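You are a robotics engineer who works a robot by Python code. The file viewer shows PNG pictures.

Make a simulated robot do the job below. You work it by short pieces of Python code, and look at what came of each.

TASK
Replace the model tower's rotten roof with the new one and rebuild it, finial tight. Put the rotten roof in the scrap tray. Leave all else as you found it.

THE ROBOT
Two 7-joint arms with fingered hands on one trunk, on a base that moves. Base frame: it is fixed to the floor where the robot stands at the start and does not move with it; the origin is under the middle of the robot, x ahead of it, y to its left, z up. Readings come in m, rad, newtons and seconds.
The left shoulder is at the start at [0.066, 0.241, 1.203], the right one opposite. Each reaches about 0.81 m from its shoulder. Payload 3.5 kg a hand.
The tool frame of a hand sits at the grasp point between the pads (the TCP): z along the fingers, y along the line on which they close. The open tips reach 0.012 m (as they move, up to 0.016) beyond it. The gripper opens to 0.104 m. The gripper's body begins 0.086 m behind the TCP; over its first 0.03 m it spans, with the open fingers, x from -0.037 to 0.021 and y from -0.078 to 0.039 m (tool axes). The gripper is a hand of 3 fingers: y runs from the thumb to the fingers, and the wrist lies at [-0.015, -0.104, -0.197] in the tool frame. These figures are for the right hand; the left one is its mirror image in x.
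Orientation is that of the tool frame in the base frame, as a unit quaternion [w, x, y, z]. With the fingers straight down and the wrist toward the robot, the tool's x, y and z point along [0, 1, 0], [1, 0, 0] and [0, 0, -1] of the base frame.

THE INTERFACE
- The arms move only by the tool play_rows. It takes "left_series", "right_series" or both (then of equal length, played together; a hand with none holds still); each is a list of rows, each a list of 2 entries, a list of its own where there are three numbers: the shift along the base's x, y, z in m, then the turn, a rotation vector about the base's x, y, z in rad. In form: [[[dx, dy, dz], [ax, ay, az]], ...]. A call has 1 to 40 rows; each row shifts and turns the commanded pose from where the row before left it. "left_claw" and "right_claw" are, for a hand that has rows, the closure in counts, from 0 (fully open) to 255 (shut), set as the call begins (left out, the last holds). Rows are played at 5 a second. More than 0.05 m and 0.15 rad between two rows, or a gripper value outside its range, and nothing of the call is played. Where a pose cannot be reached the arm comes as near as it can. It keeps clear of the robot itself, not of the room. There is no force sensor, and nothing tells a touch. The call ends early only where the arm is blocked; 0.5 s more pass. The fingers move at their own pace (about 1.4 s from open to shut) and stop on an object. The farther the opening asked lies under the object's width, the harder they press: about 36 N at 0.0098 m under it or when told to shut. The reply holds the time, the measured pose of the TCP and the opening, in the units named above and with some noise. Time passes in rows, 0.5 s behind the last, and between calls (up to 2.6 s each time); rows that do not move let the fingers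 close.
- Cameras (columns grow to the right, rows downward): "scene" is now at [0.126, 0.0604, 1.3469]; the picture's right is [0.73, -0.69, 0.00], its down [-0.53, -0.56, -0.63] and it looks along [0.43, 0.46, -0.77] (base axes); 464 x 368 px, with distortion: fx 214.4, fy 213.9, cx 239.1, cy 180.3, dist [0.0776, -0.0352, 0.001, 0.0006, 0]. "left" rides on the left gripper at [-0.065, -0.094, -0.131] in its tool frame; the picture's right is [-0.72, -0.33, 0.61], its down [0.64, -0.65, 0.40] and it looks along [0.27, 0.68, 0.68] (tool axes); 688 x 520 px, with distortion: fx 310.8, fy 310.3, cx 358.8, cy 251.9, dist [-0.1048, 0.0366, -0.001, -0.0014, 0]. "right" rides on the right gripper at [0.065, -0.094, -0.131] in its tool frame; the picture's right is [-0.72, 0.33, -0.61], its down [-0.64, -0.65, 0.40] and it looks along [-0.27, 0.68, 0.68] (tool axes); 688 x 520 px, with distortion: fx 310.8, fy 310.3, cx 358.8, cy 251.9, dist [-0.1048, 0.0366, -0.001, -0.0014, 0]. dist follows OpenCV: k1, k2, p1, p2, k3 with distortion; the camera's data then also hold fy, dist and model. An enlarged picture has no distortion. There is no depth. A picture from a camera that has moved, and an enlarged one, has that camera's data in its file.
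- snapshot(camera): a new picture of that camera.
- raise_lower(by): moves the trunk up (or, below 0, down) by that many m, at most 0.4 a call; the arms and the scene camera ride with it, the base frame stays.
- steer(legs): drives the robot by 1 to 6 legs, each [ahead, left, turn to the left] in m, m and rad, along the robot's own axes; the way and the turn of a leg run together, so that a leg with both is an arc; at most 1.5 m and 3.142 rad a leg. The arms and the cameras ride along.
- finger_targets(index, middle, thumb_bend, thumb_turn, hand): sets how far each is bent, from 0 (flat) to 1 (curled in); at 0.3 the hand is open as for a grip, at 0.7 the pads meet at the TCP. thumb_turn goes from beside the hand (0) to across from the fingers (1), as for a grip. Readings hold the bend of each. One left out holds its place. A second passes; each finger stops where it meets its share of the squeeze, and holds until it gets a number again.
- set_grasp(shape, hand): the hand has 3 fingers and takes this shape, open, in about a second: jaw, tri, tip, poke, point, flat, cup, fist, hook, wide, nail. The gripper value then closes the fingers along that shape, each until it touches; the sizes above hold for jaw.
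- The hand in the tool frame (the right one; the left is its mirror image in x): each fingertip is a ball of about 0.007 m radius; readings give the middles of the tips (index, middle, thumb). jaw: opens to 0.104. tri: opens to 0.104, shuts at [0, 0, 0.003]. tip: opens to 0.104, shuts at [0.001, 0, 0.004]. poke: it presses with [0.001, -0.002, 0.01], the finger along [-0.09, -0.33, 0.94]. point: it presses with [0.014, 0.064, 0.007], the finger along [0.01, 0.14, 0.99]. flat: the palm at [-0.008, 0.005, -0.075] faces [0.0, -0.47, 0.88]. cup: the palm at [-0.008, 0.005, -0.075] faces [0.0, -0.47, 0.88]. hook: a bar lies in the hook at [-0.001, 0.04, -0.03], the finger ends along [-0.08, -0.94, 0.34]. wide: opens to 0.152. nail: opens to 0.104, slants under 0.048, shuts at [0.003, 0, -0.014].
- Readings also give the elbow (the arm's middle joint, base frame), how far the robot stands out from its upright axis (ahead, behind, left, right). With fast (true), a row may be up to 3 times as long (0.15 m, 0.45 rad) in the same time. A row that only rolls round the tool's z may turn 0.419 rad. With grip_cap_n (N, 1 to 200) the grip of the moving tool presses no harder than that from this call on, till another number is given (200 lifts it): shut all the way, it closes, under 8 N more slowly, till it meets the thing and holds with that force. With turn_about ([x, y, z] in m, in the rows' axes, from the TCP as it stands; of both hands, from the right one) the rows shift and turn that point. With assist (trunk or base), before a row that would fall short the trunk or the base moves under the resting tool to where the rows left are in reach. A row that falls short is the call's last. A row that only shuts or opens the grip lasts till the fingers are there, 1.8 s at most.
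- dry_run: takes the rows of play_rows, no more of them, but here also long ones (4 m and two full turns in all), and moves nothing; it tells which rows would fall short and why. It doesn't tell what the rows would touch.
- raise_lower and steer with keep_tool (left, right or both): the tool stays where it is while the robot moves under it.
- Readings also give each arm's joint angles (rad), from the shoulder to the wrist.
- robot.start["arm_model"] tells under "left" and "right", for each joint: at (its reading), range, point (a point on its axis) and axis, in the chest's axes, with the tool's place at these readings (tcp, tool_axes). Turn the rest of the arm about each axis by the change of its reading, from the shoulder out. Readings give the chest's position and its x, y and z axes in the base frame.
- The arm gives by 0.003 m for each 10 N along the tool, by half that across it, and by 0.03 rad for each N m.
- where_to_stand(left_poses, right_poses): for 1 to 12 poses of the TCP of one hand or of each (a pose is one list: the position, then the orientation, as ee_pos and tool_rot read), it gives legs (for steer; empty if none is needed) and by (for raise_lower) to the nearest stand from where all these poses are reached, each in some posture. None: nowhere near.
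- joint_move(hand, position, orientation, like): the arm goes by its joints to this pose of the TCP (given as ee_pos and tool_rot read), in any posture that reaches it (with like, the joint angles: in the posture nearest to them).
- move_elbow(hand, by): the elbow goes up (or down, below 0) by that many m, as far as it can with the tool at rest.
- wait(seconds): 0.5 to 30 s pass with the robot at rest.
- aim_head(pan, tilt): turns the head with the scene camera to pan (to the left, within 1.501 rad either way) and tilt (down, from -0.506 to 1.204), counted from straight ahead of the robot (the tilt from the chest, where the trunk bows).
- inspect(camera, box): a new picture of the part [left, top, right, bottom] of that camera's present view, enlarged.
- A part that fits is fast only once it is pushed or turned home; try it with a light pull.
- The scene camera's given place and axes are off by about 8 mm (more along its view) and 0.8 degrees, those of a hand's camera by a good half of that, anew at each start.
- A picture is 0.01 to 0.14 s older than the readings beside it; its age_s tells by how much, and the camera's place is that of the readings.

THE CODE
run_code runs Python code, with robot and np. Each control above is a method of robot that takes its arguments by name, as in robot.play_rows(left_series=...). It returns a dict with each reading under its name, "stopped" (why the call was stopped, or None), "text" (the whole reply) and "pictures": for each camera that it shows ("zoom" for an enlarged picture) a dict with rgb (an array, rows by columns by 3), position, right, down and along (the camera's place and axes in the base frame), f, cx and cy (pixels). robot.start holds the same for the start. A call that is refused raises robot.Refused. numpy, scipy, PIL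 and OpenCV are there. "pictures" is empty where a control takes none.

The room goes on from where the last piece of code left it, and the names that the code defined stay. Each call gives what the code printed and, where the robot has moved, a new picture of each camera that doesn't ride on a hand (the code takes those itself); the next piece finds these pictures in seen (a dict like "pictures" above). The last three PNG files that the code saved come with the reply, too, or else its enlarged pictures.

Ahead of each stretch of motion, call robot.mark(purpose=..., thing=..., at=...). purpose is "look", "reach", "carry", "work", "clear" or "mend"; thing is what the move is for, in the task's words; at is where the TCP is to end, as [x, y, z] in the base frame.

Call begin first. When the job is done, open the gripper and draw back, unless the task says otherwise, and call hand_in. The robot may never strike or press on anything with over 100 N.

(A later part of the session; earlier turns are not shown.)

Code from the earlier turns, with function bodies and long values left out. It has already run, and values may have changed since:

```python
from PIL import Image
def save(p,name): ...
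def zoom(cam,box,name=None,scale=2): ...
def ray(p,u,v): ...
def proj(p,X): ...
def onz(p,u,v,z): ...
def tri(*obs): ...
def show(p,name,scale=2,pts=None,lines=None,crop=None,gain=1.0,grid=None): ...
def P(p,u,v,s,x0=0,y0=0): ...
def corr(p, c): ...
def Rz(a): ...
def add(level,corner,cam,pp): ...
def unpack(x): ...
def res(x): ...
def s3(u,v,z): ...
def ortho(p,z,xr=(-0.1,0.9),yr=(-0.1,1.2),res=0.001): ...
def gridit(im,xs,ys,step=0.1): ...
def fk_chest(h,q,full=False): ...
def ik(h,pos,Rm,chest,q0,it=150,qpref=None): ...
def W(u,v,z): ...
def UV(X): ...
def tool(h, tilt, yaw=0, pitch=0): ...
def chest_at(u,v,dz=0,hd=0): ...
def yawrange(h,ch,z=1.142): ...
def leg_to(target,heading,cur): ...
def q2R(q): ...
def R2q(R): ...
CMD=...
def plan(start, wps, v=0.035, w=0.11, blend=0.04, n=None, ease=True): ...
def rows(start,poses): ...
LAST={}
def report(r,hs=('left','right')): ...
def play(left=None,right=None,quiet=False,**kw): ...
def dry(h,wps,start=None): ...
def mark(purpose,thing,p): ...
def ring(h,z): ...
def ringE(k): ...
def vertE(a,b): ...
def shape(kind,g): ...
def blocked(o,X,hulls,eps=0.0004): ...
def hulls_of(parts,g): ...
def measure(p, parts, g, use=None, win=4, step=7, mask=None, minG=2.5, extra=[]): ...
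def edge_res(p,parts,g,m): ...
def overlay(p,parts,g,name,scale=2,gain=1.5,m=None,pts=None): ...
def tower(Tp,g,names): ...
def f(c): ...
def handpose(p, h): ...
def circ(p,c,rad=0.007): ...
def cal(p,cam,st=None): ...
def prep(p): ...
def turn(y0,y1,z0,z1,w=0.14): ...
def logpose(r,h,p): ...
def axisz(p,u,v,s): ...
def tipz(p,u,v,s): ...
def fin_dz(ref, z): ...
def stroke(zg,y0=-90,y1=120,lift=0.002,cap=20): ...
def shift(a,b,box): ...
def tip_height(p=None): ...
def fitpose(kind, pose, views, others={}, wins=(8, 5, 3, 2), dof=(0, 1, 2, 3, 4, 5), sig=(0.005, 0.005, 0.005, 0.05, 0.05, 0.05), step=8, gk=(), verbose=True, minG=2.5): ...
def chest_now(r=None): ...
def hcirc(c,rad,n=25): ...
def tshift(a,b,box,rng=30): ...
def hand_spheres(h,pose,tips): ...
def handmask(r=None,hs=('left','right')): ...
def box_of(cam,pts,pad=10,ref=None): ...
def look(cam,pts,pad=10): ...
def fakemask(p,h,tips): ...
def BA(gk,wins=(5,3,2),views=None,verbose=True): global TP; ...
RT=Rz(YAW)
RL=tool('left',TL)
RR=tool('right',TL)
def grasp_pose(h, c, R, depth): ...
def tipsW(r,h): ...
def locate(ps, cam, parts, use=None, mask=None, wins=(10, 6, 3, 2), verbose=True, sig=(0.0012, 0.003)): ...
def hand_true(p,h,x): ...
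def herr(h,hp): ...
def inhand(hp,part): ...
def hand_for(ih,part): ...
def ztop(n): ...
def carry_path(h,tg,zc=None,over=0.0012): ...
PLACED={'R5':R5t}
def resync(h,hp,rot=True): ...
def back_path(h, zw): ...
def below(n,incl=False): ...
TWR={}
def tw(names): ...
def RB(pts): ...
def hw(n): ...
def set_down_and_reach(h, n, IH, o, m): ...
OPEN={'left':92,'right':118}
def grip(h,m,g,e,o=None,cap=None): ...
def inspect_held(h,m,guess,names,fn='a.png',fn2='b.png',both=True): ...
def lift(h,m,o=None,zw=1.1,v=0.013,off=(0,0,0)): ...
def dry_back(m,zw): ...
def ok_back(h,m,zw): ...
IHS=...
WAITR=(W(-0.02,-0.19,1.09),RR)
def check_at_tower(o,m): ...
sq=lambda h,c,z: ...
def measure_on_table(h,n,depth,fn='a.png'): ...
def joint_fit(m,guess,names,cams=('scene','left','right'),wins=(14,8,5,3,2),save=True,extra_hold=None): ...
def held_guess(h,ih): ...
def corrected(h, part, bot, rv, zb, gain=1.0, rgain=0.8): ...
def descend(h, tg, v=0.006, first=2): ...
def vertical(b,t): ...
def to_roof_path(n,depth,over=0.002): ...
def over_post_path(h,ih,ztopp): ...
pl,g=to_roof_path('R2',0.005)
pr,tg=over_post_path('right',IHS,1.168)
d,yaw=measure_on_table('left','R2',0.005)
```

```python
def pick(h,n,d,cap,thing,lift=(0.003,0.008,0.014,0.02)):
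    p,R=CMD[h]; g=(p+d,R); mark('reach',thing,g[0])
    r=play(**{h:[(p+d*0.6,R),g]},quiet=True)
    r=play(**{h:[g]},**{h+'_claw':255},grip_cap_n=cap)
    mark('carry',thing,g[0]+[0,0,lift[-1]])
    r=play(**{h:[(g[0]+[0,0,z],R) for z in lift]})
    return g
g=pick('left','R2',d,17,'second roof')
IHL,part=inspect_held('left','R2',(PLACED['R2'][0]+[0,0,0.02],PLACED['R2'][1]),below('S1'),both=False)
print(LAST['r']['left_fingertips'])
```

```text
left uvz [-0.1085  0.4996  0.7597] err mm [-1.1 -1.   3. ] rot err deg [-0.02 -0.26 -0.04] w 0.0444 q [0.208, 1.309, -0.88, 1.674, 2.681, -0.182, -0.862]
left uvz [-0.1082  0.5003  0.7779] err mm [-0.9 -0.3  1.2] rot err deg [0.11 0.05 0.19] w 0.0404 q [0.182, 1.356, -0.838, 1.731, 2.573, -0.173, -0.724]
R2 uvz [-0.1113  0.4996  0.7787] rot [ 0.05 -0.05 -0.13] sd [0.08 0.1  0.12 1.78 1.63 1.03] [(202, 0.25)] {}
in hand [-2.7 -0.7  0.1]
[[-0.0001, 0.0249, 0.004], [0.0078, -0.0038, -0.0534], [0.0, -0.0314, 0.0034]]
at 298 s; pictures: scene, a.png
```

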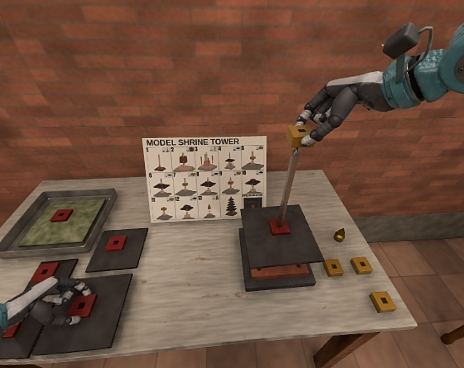

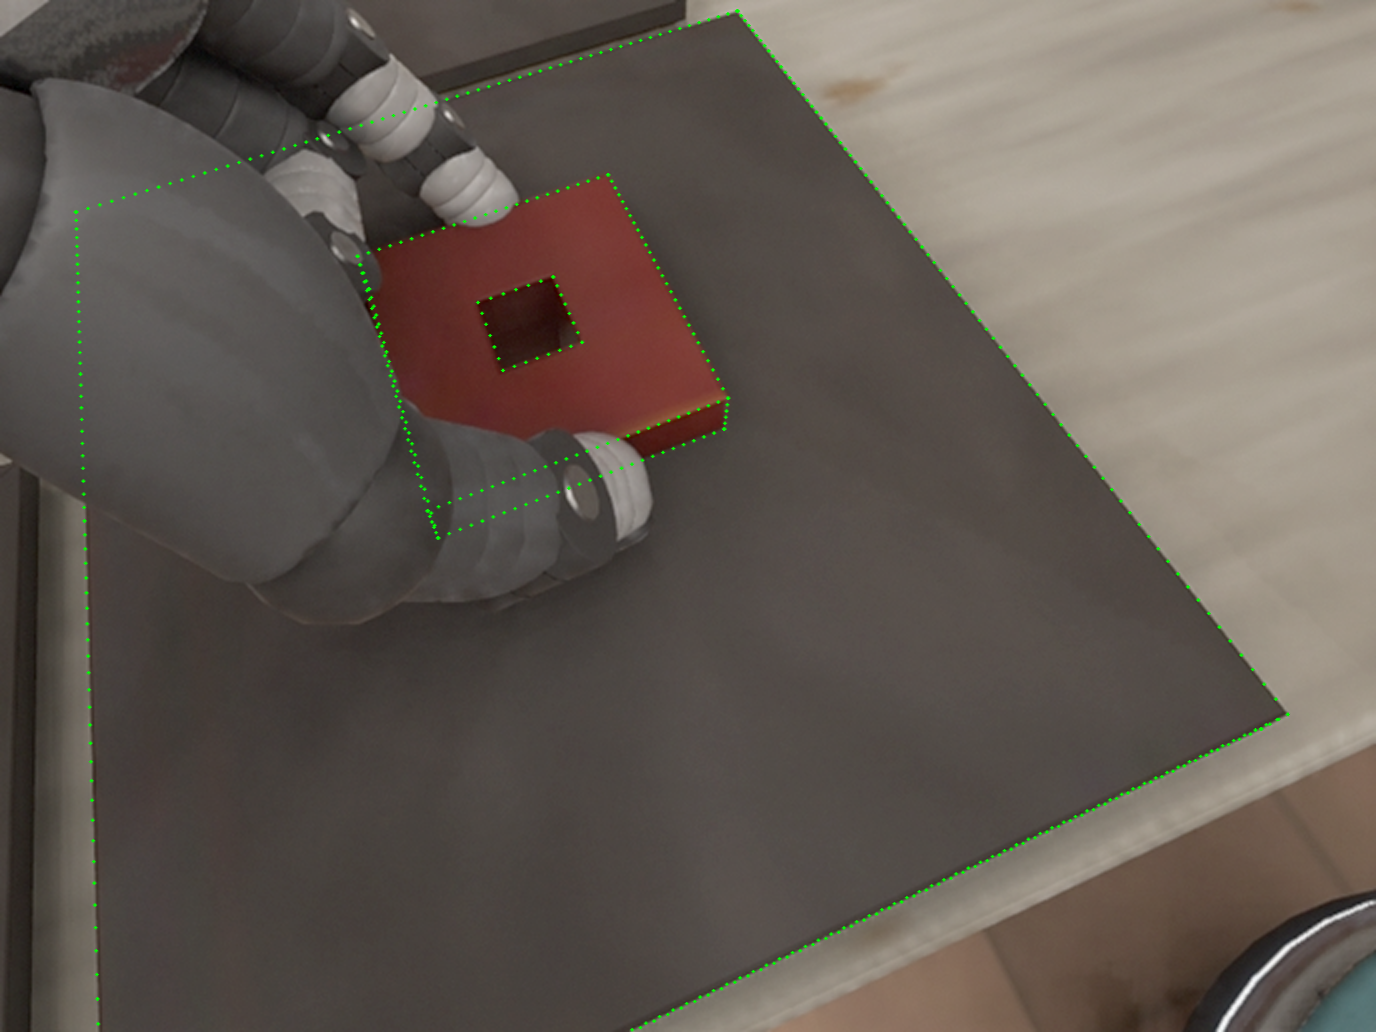

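```python
WAITL=W(-0.02,0.235,1.10)
def left_up_path():
    a,R=CMD['left']; A=UV(a)
    wps=[(a+[0,0,0.07],R),(W(A[0]*0.6,A[1]*0.5+0.13,1.0),RL),(WAITL,RL)]
    return plan(CMD['left'],wps,v=0.03,blend=0.07)
pl=left_up_path(); print([UV(p).round(3).tolist() for p,_ in pl])
rr=dry('left',pl+[(W(-0.01,0.18,1.19),RL),(W(0,0,1.19),RL),(W(0,0,1.08),RL),(W(0,0,ztop('R2')),RL)])
if rr['text'].startswith('every'):
    mark('carry','second roof',WAITL)
    r=play(left=pl)
    part,bot,rv=joint_fit('S1',held_guess('right',IHS),below('R1',True),extra_hold={'R2':held_guess('left',IHL)})
```

```text
[[-0.107, 0.501, 0.785], [-0.107, 0.501, 0.805], [-0.107, 0.499, 0.832], [-0.104, 0.49, 0.857], [-0.098, 0.475, 0.88], [-0.092, 0.458, 0.901], [-0.086, 0.441, 0.923], [-0.08, 0.424, 0.945], [-0.074, 0.406, 0.966], [-0.067, 0.388, 0.986], [-0.061, 0.368, 1.004], [-0.054, 0.347, 1.022], [-0.048, 0.325, 1.038], [-0.041, 0.303, 1.053], [-0.034, 0.28, 1.069], [-0.027, 0.258, 1.084], [-0.022, 0.242, 1.095], [-0.02, 0.235, 1.1]]
every row is in reach
left fingertips at the last pose, as now bent (base frame): [[0.421, 0.387, 0.941], [0.382, 0.417, 0.984], [0.367, 0.37, 0.942]]
left uvz [-0.0202  0.2359  1.1018] err mm [-0.2  0.9  1.8] rot err deg [0.11 0.05 0.19] w 0.0397 q [1.148, 0.693, -0.721, 2.201, 1.0, -1.456, 1.379]
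S1 top [-0.0027 -0.0013  1.1691] hole bottom [-0.0026 -0.0011  1.1474] rot [ 0.44 -0.4  -0.76] sd [0.09 0.07 0.1  2.56 2.02 2.23]
  fit [('scene', 138, 0.38), ('scene', 349, 0.2), ('left', 102, 0.29), ('left', 227, 0.22), ('right', 136, 0.26), ('right', 278, 0.17)] {'scene': [-0.3, -0.1, -0.2], 'left': [1.2, -0.3, 0.3], 'right': [0.6, 0.2, -1.1]}
at 302 s; pictures: scene, a.png, b.png, c.png
```

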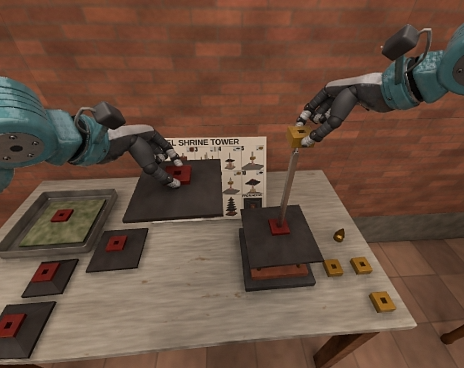

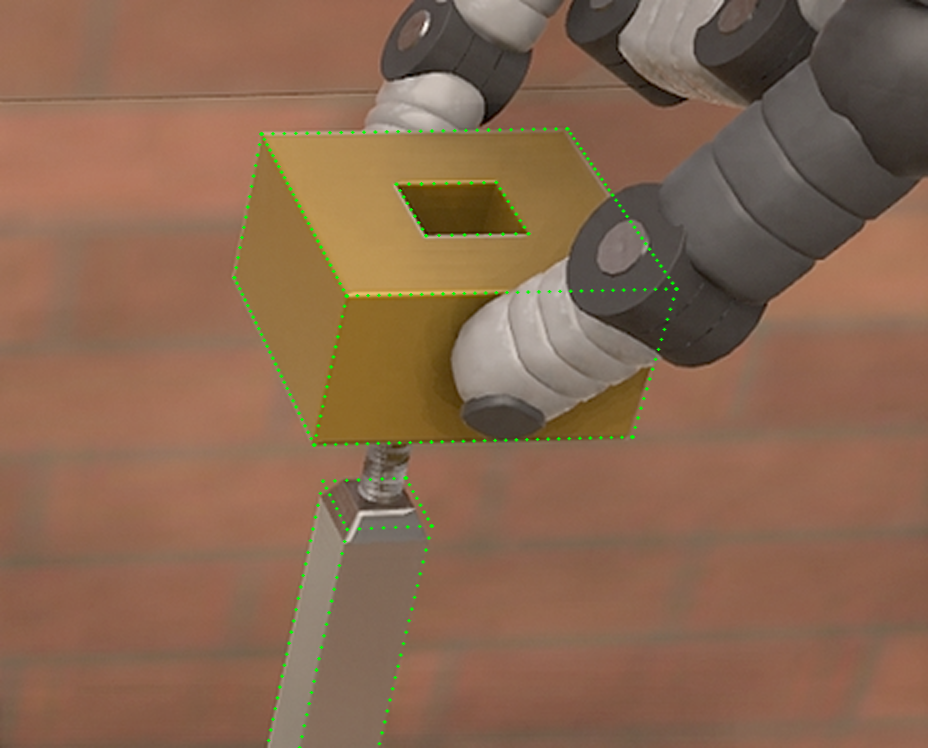

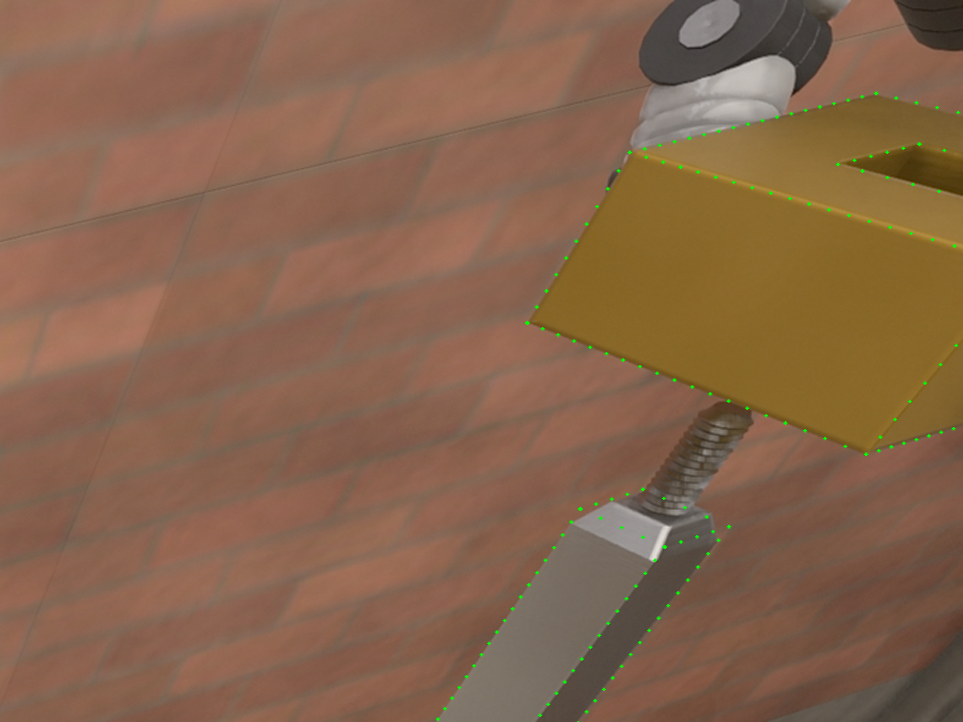

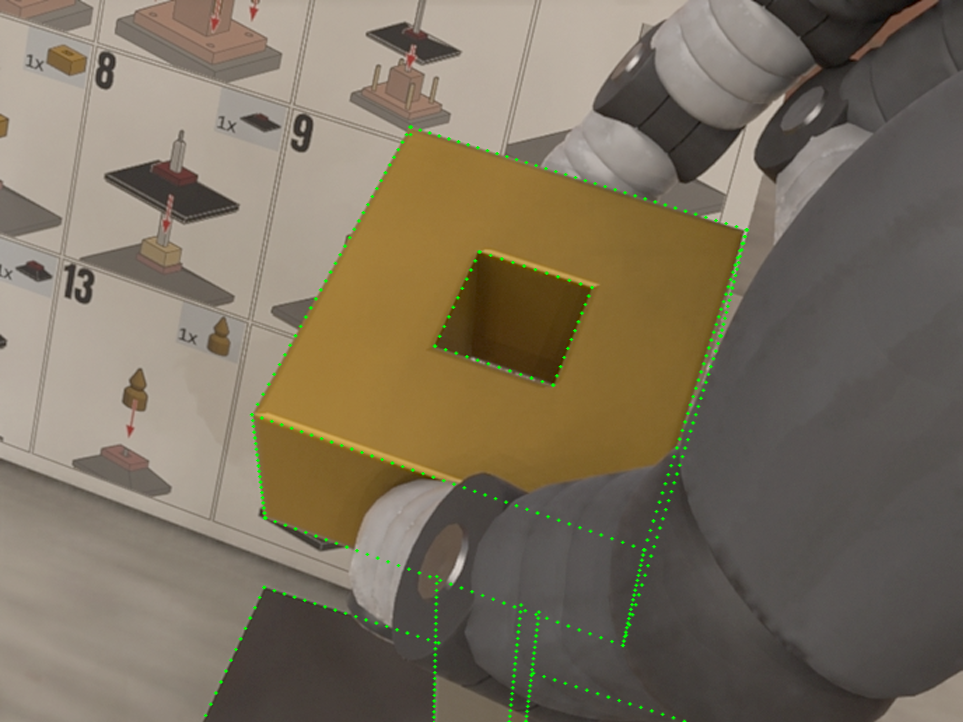

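```python
def step_down(h,m,part,bot,rv,zb,names,thing,gain=0.85,v=0.006,first=1,other=None,cams=('scene','left','right'),still=0,save=True):
    tg=corrected(h,part,bot,rv,zb,gain); mark('carry',thing,tg[0]); p0=CMD[h]
    ps=descend(h,tg,v,first); r=play(**{h:ps+[ps[-1]]*still})
    ih=inhand(p0,part); guess=held_guess(h,ih)
    return joint_fit(m,guess,names,extra_hold=other,cams=cams,save=save)
oth={'R2':held_guess('left',IHL)}
part,bot,rv=step_down('right','S1',part,bot,rv,1.127,below('R1',True),'first spacer',other=oth)
```

```text
right uvz [ 0.0023 -0.0029  1.1442] err mm [ 1.1 -1.5  1. ] rot err deg [ 0.21 -0.23 -0.52] w 0.0358 q [1.115, 0.791, -0.476, 2.086, 1.19, -1.491, 1.157]
S1 top [0.0018 0.0009 1.1486] hole bottom [0.0018 0.0012 1.1269] rot [ 0.77  0.1  -0.82] sd [0.07 0.06 0.12 1.55 1.7  1.54]
  fit [('scene', 150, 0.31), ('scene', 352, 0.19), ('left', 149, 0.33), ('left', 225, 0.23), ('right', 147, 0.16), ('right', 272, 0.17)] {'scene': [-0.2, -0.0, -0.2], 'left': [1.1, -0.4, 0.1], 'right': [0.5, 0.8, -1.7]}
at 304 s; pictures: scene, a.png, b.png, c.png
```

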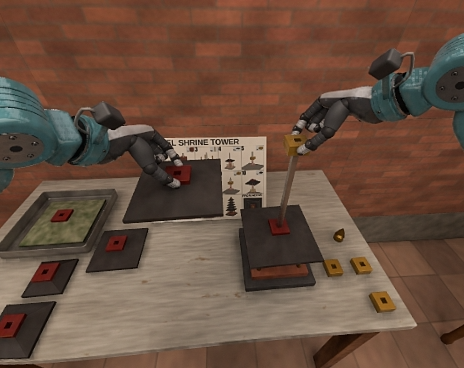

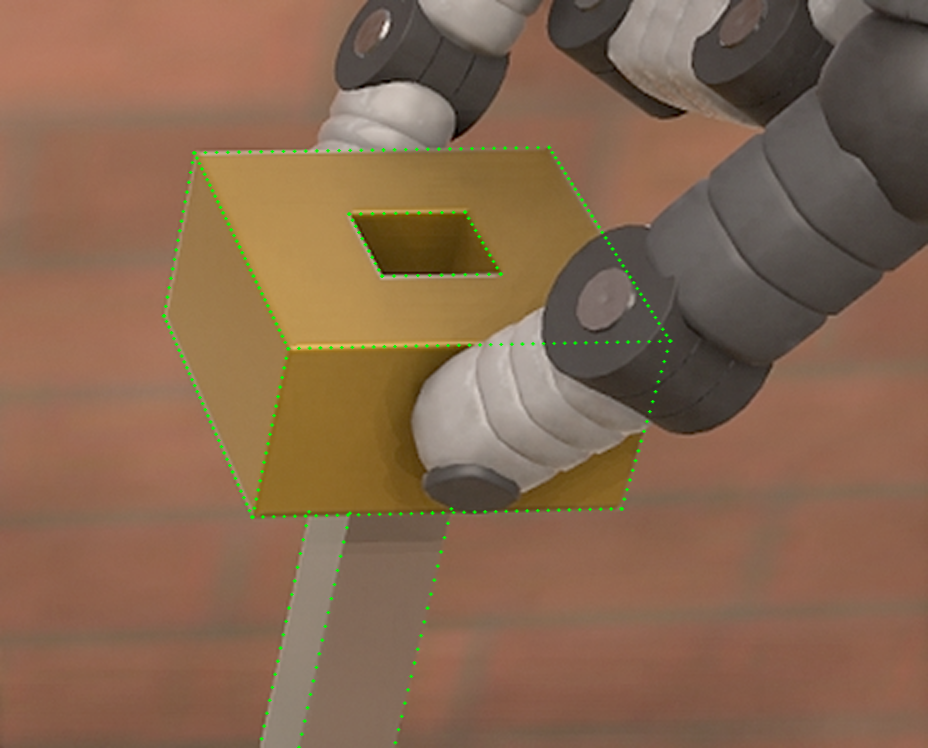

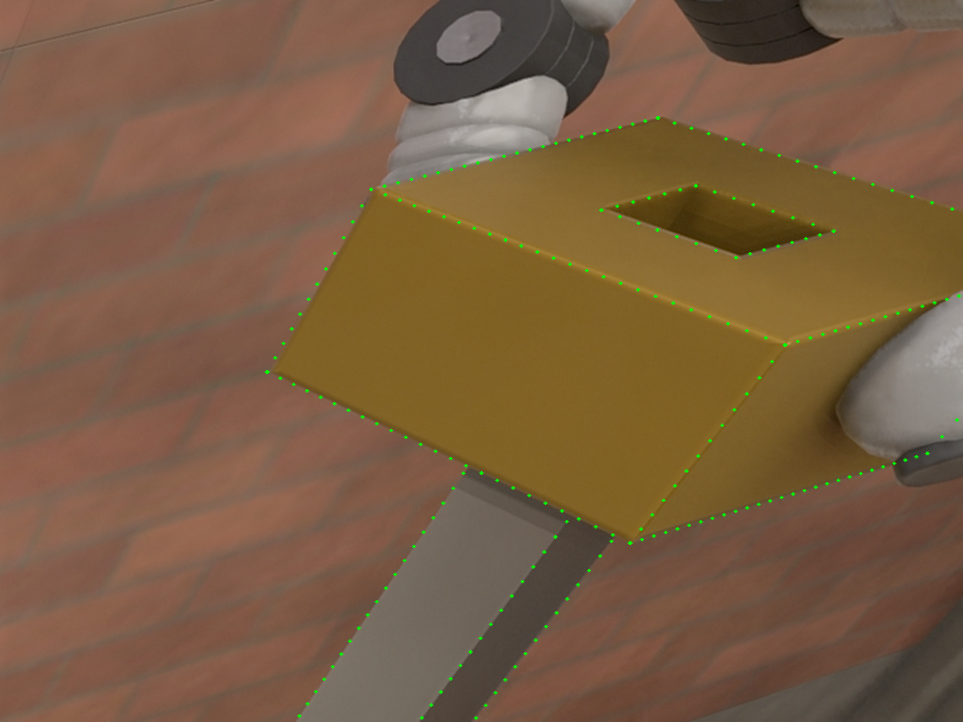

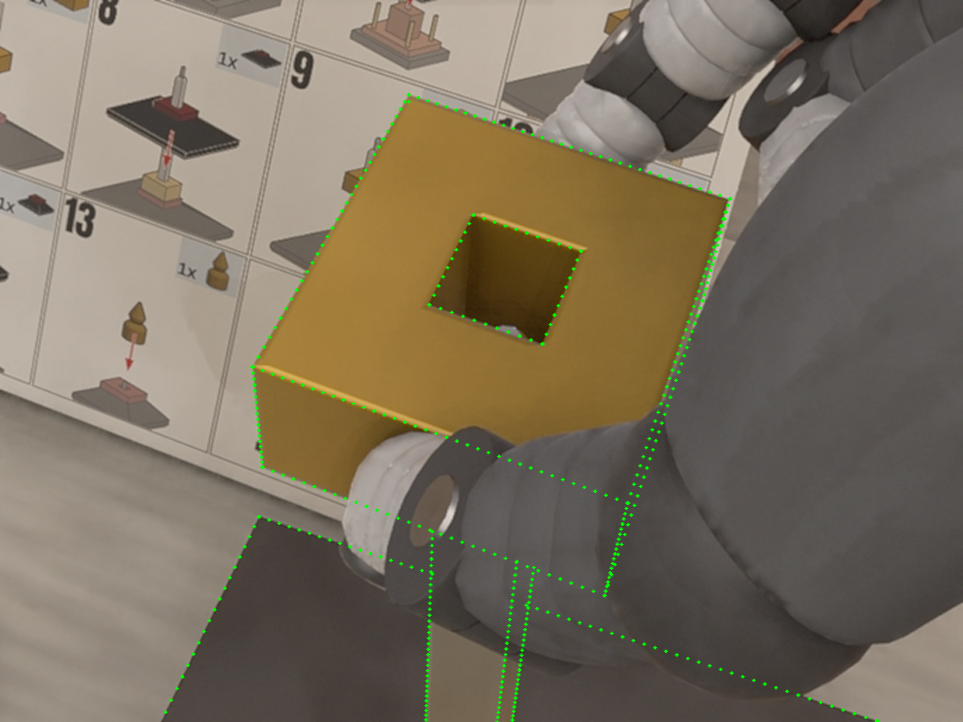

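```python
part,bot,rv=step_down('right','S1',part,bot,rv,1.110,below('R1',True),'first spacer',gain=0.8,v=0.004,other=oth)
```

```text
right uvz [ 0.0007 -0.0013  1.1272] err mm [0.9 0.8 0.8] rot err deg [ 0.27 -0.18 -0.01] w 0.0361 q [1.066, 0.805, -0.478, 2.1, 1.18, -1.457, 1.131]
S1 top [-0.0005  0.0007  1.1317] hole bottom [-0.0004  0.0006  1.11  ] rot [-0.16 -0.23  0.72] sd [0.08 0.07 0.13 1.56 1.78 1.54]
  fit [('scene', 140, 0.25), ('scene', 351, 0.21), ('left', 152, 0.31), ('left', 225, 0.23), ('right', 131, 0.22), ('right', 260, 0.14)] {'scene': [-0.2, 0.0, -0.2], 'left': [1.2, -0.5, 0.1], 'right': [-0.1, -0.3, -1.2]}
at 306 s; pictures: scene, a.png, b.png, c.png
```

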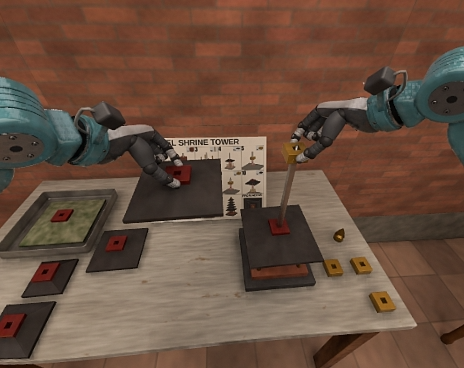

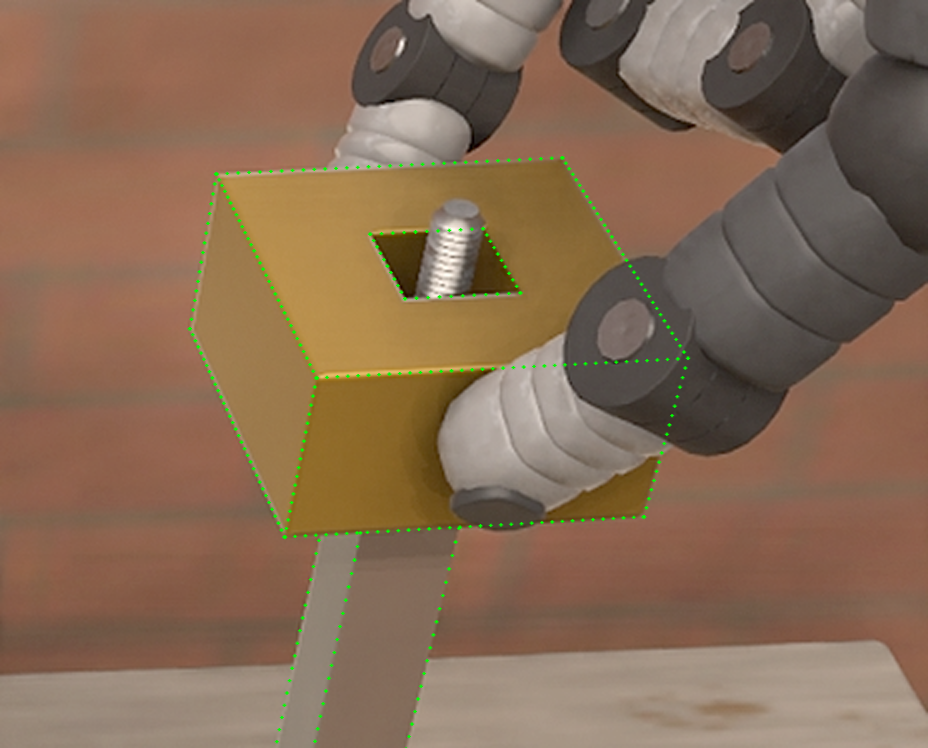

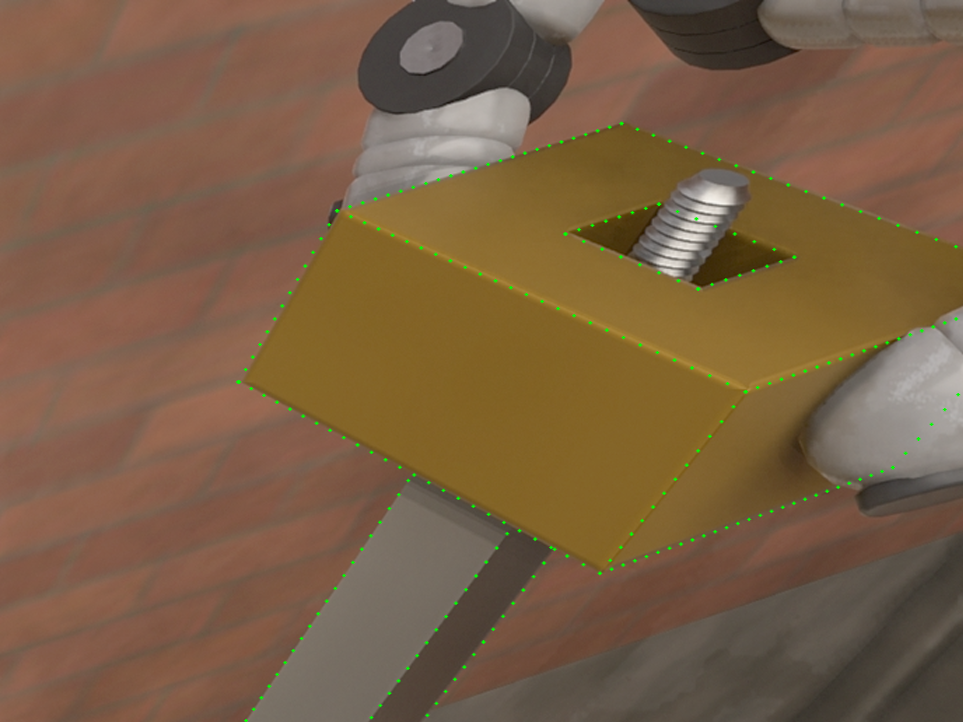

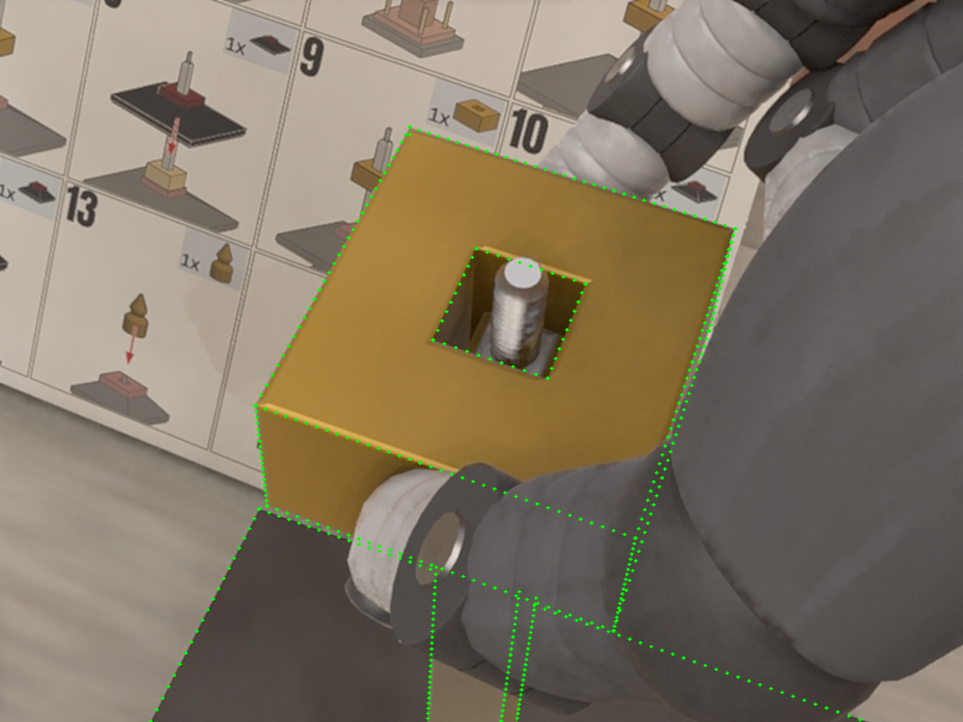

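```python
part,bot,rv=step_down('right','S1',part,bot,rv,0.887,below('R1',True),'first spacer',gain=0.5,v=0.016,first=3,other=oth)
```

```text
right uvz [-0.0004 -0.0032  0.9053] err mm [-0.5 -0.6  1.9] rot err deg [ 0.1  -0.49 -0.08] w 0.0364 q [0.51, 0.812, -0.574, 2.004, 0.834, -0.929, 0.955]
S1 top [-0.0008 -0.0002  0.9111] hole bottom [-0.0009  0.0003  0.8894] rot [1.3  0.25 0.05] sd [0.04 0.03 0.08 2.54 2.28 1.66]
  fit [('scene', 231, 0.34), ('scene', 333, 0.22), ('left', 251, 0.33), ('left', 210, 0.35), ('right', 162, 0.3), ('right', 205, 0.27)] {'scene': [-0.2, -0.2, -0.4], 'left': [1.1, -0.3, 0.1], 'right': [0.5, -1.0, -1.5]}
at 309 s; pictures: scene, a.png, b.png, c.png
```

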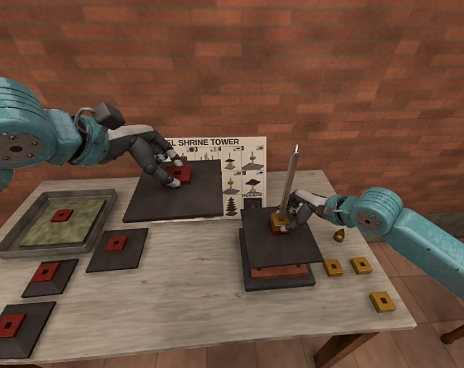

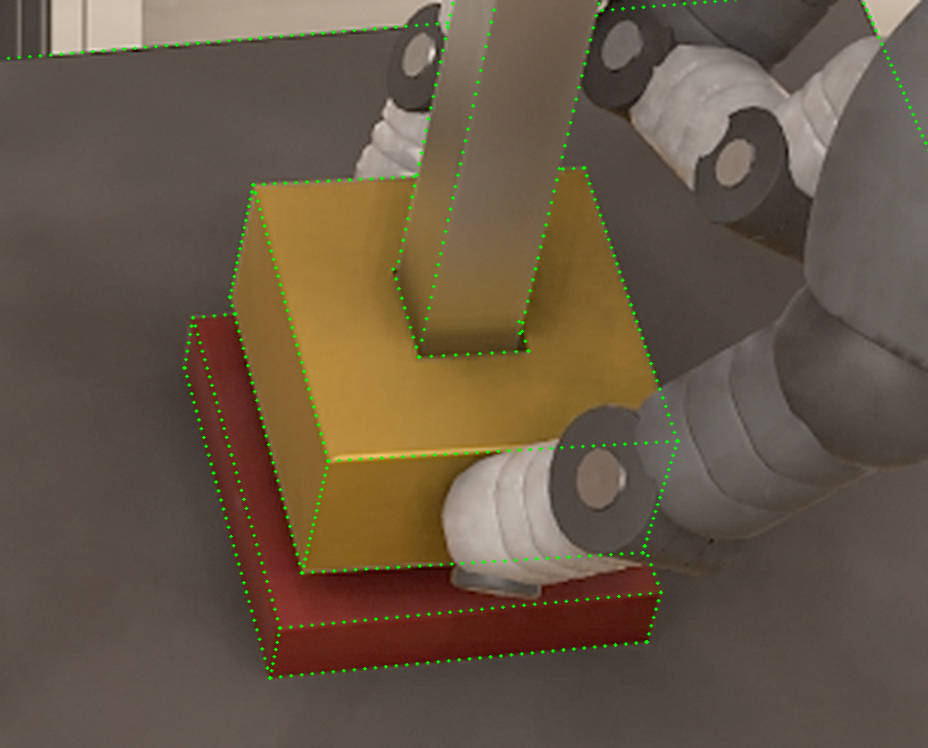

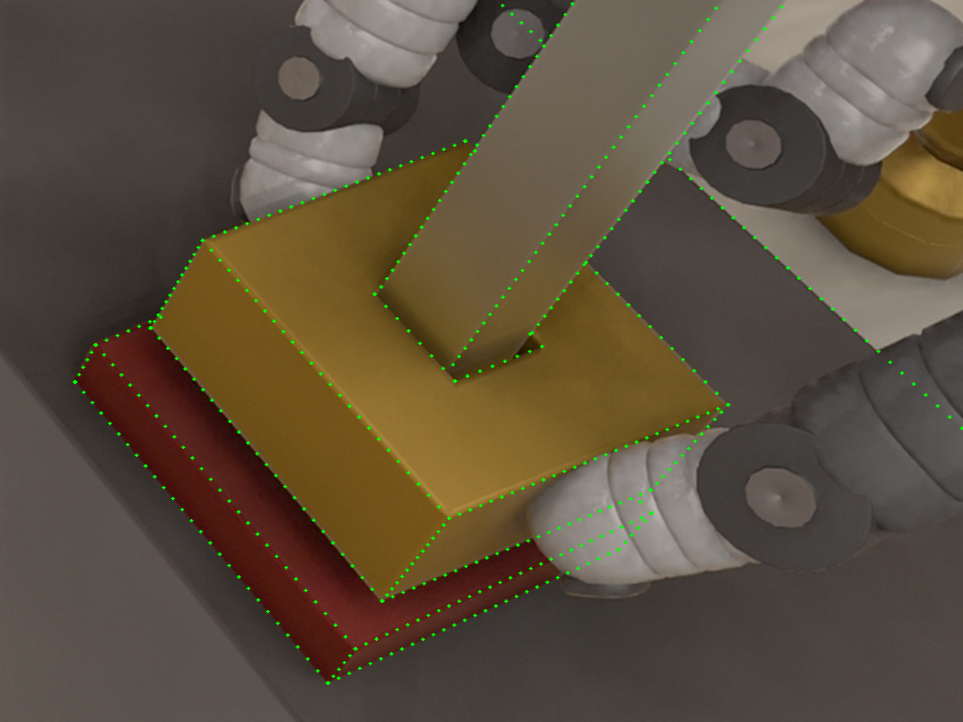

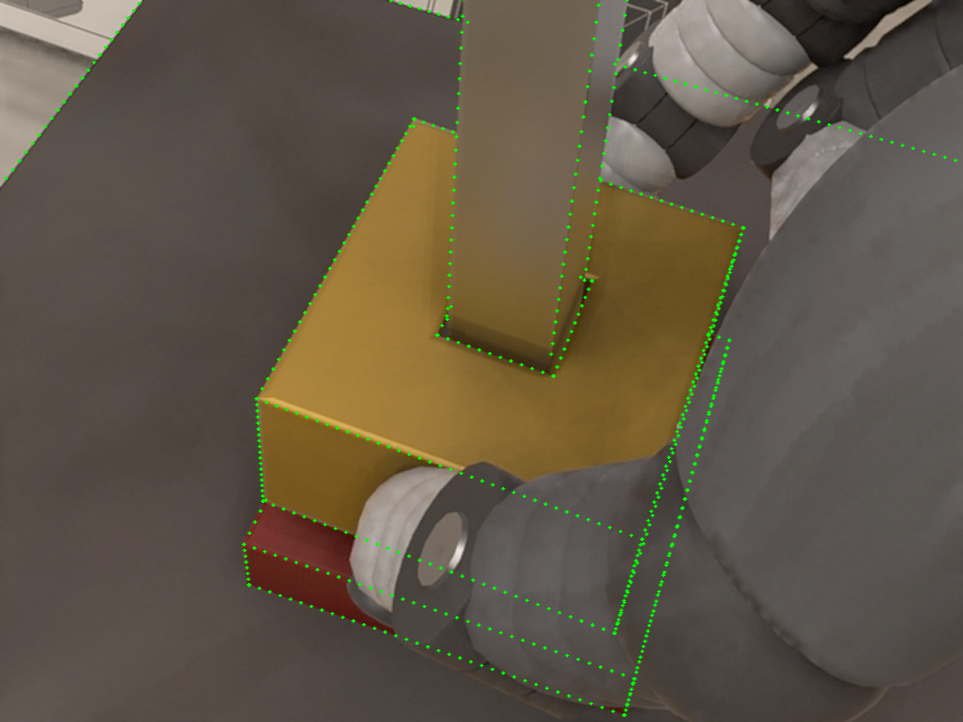

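```python
def seat(h,m,part,bot,rv,zs,thing,over=0.0):
    tg=corrected(h,part,bot,rv,zs-over,0.3,0.5); mark('carry',thing,tg[0])
    r=play(**{h:descend(h,tg,0.003,2)})
    mark('clear',thing,tg[0])
    r=play(**{h:[tg]},**{h+'_claw':OPEN[h]},quiet=True)
    return r
r=seat('right','S1',part,bot,rv,0.8815,'first spacer',0.0003)
part,bot,rv=joint_fit('S1',(W(0,0,0.9032),RT),below('R1',True),extra_hold=oth,wins=(8,5,3,2))
```

```text
right uvz [ 0.0008 -0.0027  0.8966] err mm [ 0.5 -0.3  1.4] rot err deg [ 0.33 -0.22 -0.03] w 0.0364 q [0.506, 0.803, -0.583, 1.984, 0.824, -0.92, 0.944]
S1 top [ 0.0001 -0.0005  0.9034] hole bottom [ 0.0001 -0.0004  0.8817] rot [ 0.19 -0.01  0.11] sd [0.04 0.03 0.07 2.32 1.84 1.48]
  fit [('scene', 217, 0.33), ('scene', 328, 0.25), ('left', 288, 0.36), ('left', 227, 0.37), ('right', 159, 0.29), ('right', 207, 0.25)] {'scene': [-0.2, -0.2, -0.4], 'left': [1.0, -0.1, -0.2], 'right': [0.9, 0.1, -1.9]}
at 312 s; pictures: scene, a.png, b.png, c.png
```

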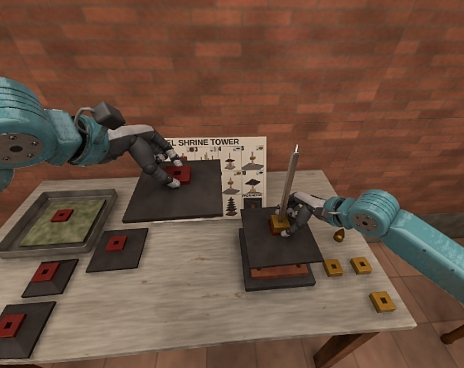

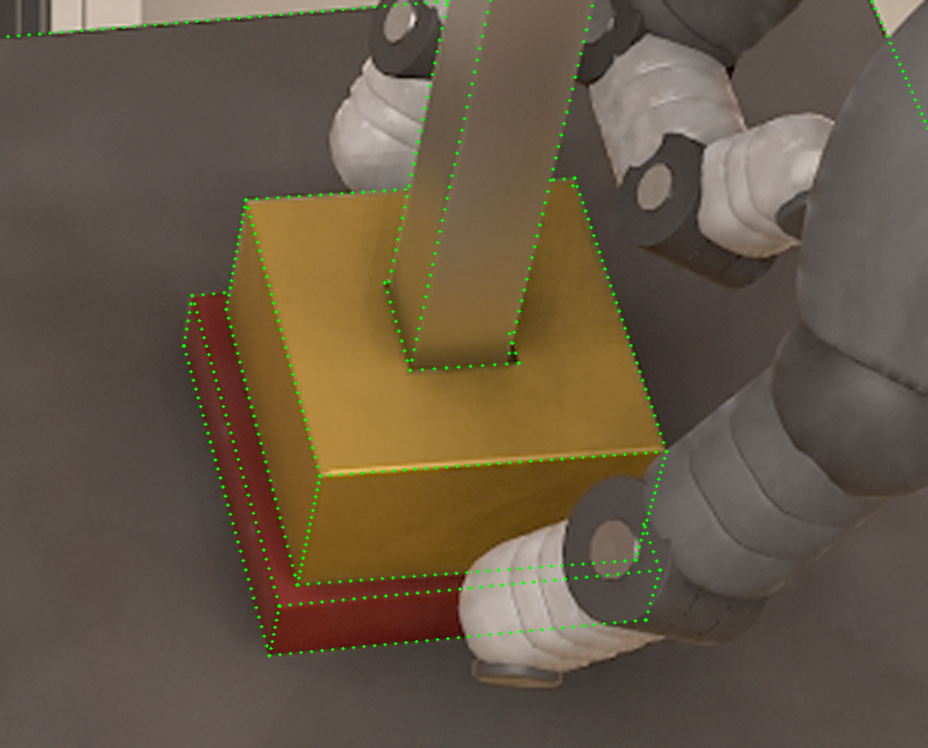

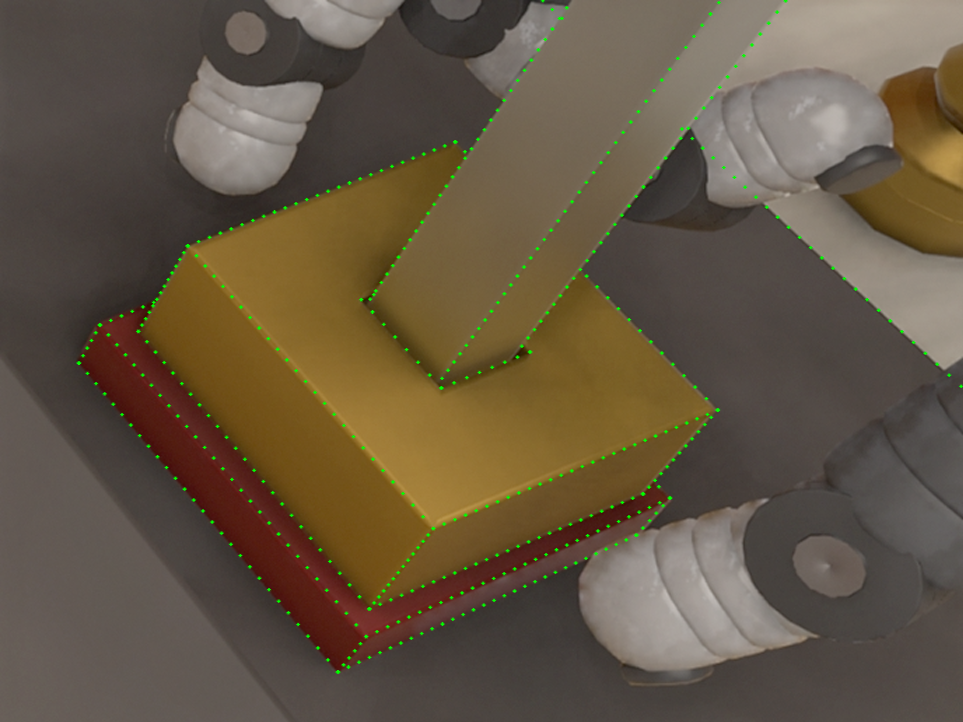

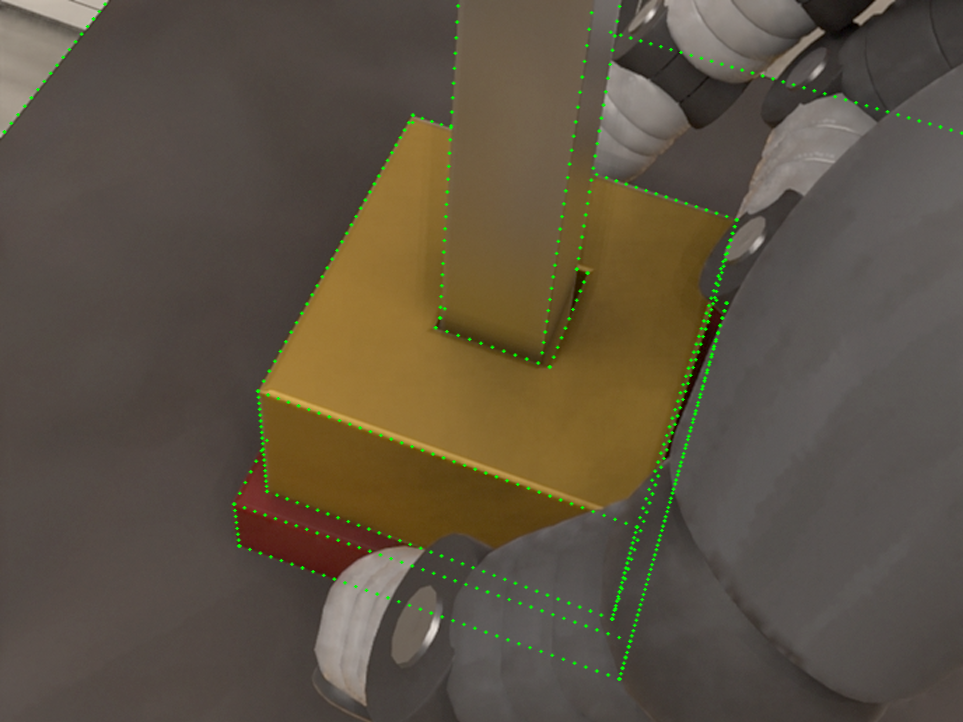

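```python
TWR['S1']=part
def to_spacer_path(n,depth=0.008,over=0.002):
    a,R=CMD['right']; A=UV(a); g=grasp_pose('right',np.r_[PLACED[n][0][:2],0.7417],RR,depth); B=UV(g[0])
    wps=[(W(A[0],A[1]-0.06,A[2]+0.015),RR),(W(B[0]*0.4,-0.155,A[2]+0.005),RR),(g[0]+[0,0,0.07],RR),(g[0]+[0,0,over],RR)]
    return plan(CMD['right'],wps,v=0.04,blend=0.05),g
pr,g=to_spacer_path('S2'); print([UV(p).round(3).tolist() for p,_ in pr])
rr=dry('right',pr)
if rr['text'].startswith('every'):
    mark('reach','second spacer',pr[-1][0]); r=play(right=pr)
    d,yaw=measure_on_table('right','S2',0.008)
```

```text
[[0.0, -0.013, 0.898], [0.0, -0.038, 0.904], [-0.003, -0.073, 0.908], [-0.011, -0.108, 0.905], [-0.02, -0.138, 0.896], [-0.03, -0.157, 0.876], [-0.042, -0.165, 0.844], [-0.052, -0.17, 0.81], [-0.055, -0.172, 0.775], [-0.055, -0.172, 0.749], [-0.055, -0.172, 0.739]]
every row is in reach
right fingertips at the last pose, as now bent (base frame): [[0.429, 0.213, 0.736], [0.403, 0.167, 0.774], [0.362, 0.192, 0.737]]
right uvz [-0.0558 -0.1728  0.7383] err mm [-0.5 -0.7 -0.3] rot err deg [ 0.12 -0.25 -0.11] w 0.0563 q [0.112, 0.949, -0.433, 1.492, 1.719, -0.478, -0.178]
S2 uvz [-0.0547 -0.1708  0.7416] rot [-0.29  0.17  0.12] sd [0.19 0.09 0.31 6.   3.44 3.87] [(117, 0.3)] {}
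shift needed [ 1.09  0.08 -1.79] yaw 0.12
at 315 s; pictures: scene, a.png
```

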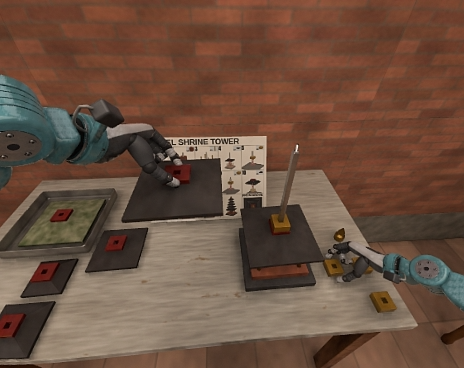

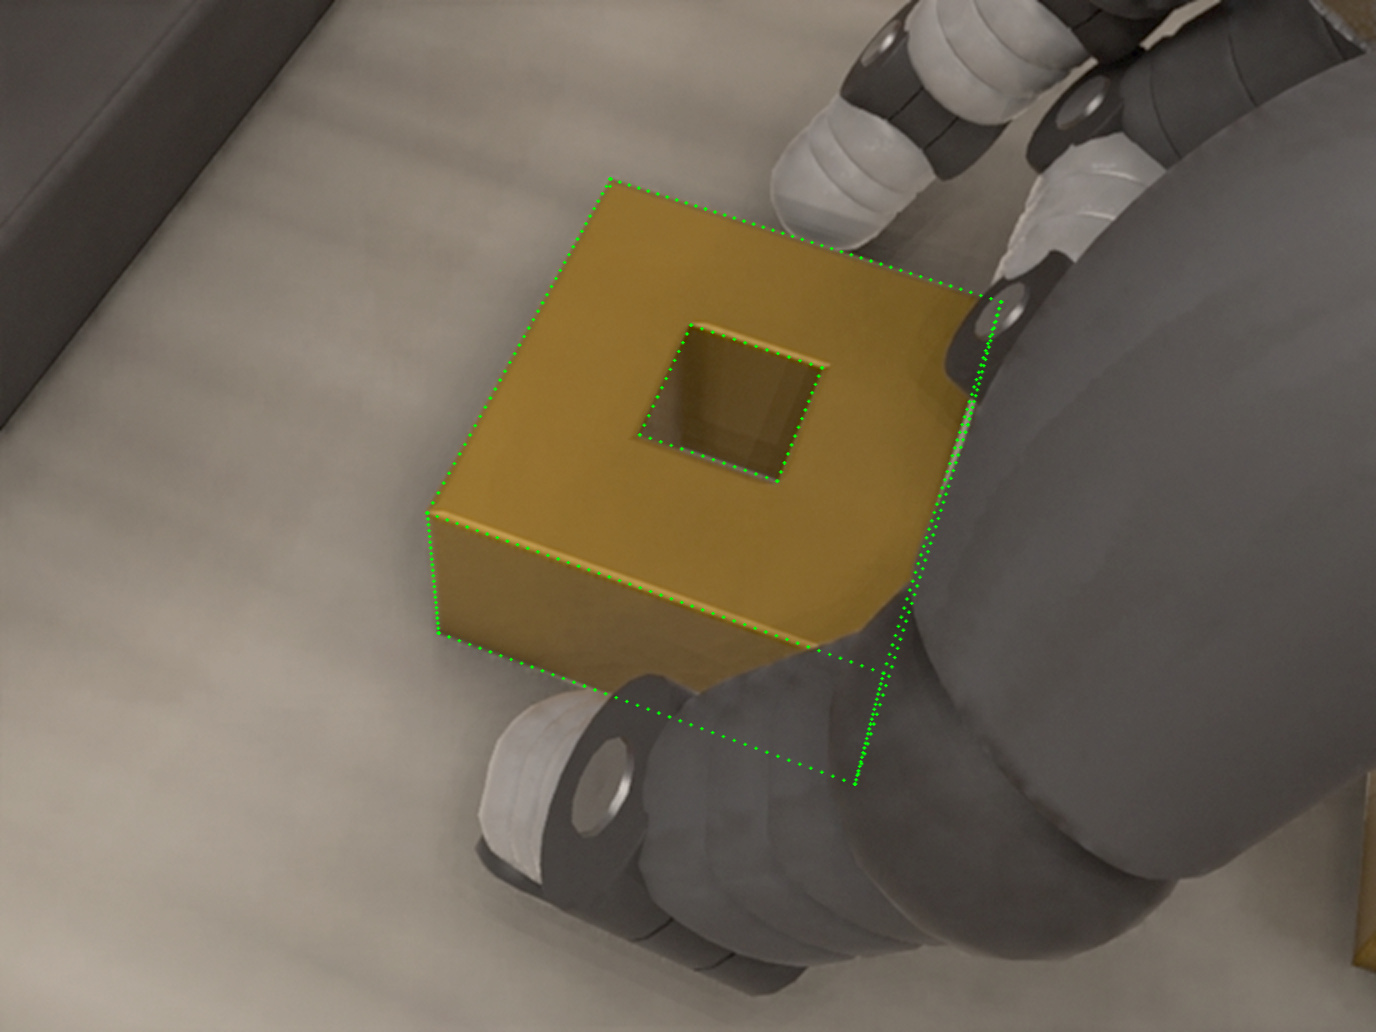

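```python
g=pick('right','S2',d,15,'second spacer')
IHS,part=inspect_held('right','S2',(np.r_[PLACED['S2'][0][:2],0.7617],PLACED['S2'][1]),below('S1',True),both=False)
IHL,part=inspect_held('left','R2',held_guess('left',IHL),below('S1',True),fn='b.png',both=False)
pl,tg=over_post_path('left',IHL,1.186)
pr=plan(CMD['right'],[(CMD['right'][0]+RT@[0,-0.008,0.07],RR),(WAITR if np.ndim(WAITR)==1 and len(WAITR)==3 else WAITR[0],RR)],v=0.04,blend=0.06)
print([UV(p).round(3).tolist() for p,_ in pl]); print([UV(p).round(3).tolist() for p,_ in pr]); dry('left',pl); dry('right',pr)
```

```text
right uvz [-0.0533 -0.1731  0.7363] err mm [ 0.9 -1.  -0.5] rot err deg [ 0.11 -0.17 -0.35] w 0.0364 q [0.122, 0.941, -0.435, 1.477, 1.721, -0.485, -0.187]
right uvz [-0.0527 -0.1741  0.7569] err mm [ 1.6 -2.   0.1] rot err deg [ 0.11 -0.17 -0.35] w 0.0359 q [0.11, 1.002, -0.433, 1.553, 1.688, -0.471, -0.091]
S2 uvz [-0.0531 -0.1698  0.7627] rot [0.61 1.33 1.18] sd [0.17 0.09 0.28 7.16 3.61 3.44] [(113, 0.22)] {}
in hand [0.7 2.8 4.8]
R2 uvz [-0.0234  0.2351  1.1014] rot [ 0.24 -0.27 -1.8 ] sd [0.08 0.09 0.13 1.76 1.84 1.06] [(206, 0.33)] {}
in hand [-2.5 -0.9 -0.4]
Traceback (most recent call last):
  File "code90", line 6, in <module>
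    pr=plan(CMD['right'],[(CMD['right'][0]+RT@[0,-0.008,0.07],RR),(WAITR if np.ndim(WAITR)==1 and len(WAITR)==3 else WAITR[0],RR)],v=0.04,blend=0.06)
                                                                            ~~~~~~~^^^^^^^
ValueError: setting an array element with a sequence. The requested array has an inhomogeneous shape after 2 dimensions. The detected shape was (2, 3) + inhomogeneous part.
at 318 s; pictures: scene, a.png, b.png
```

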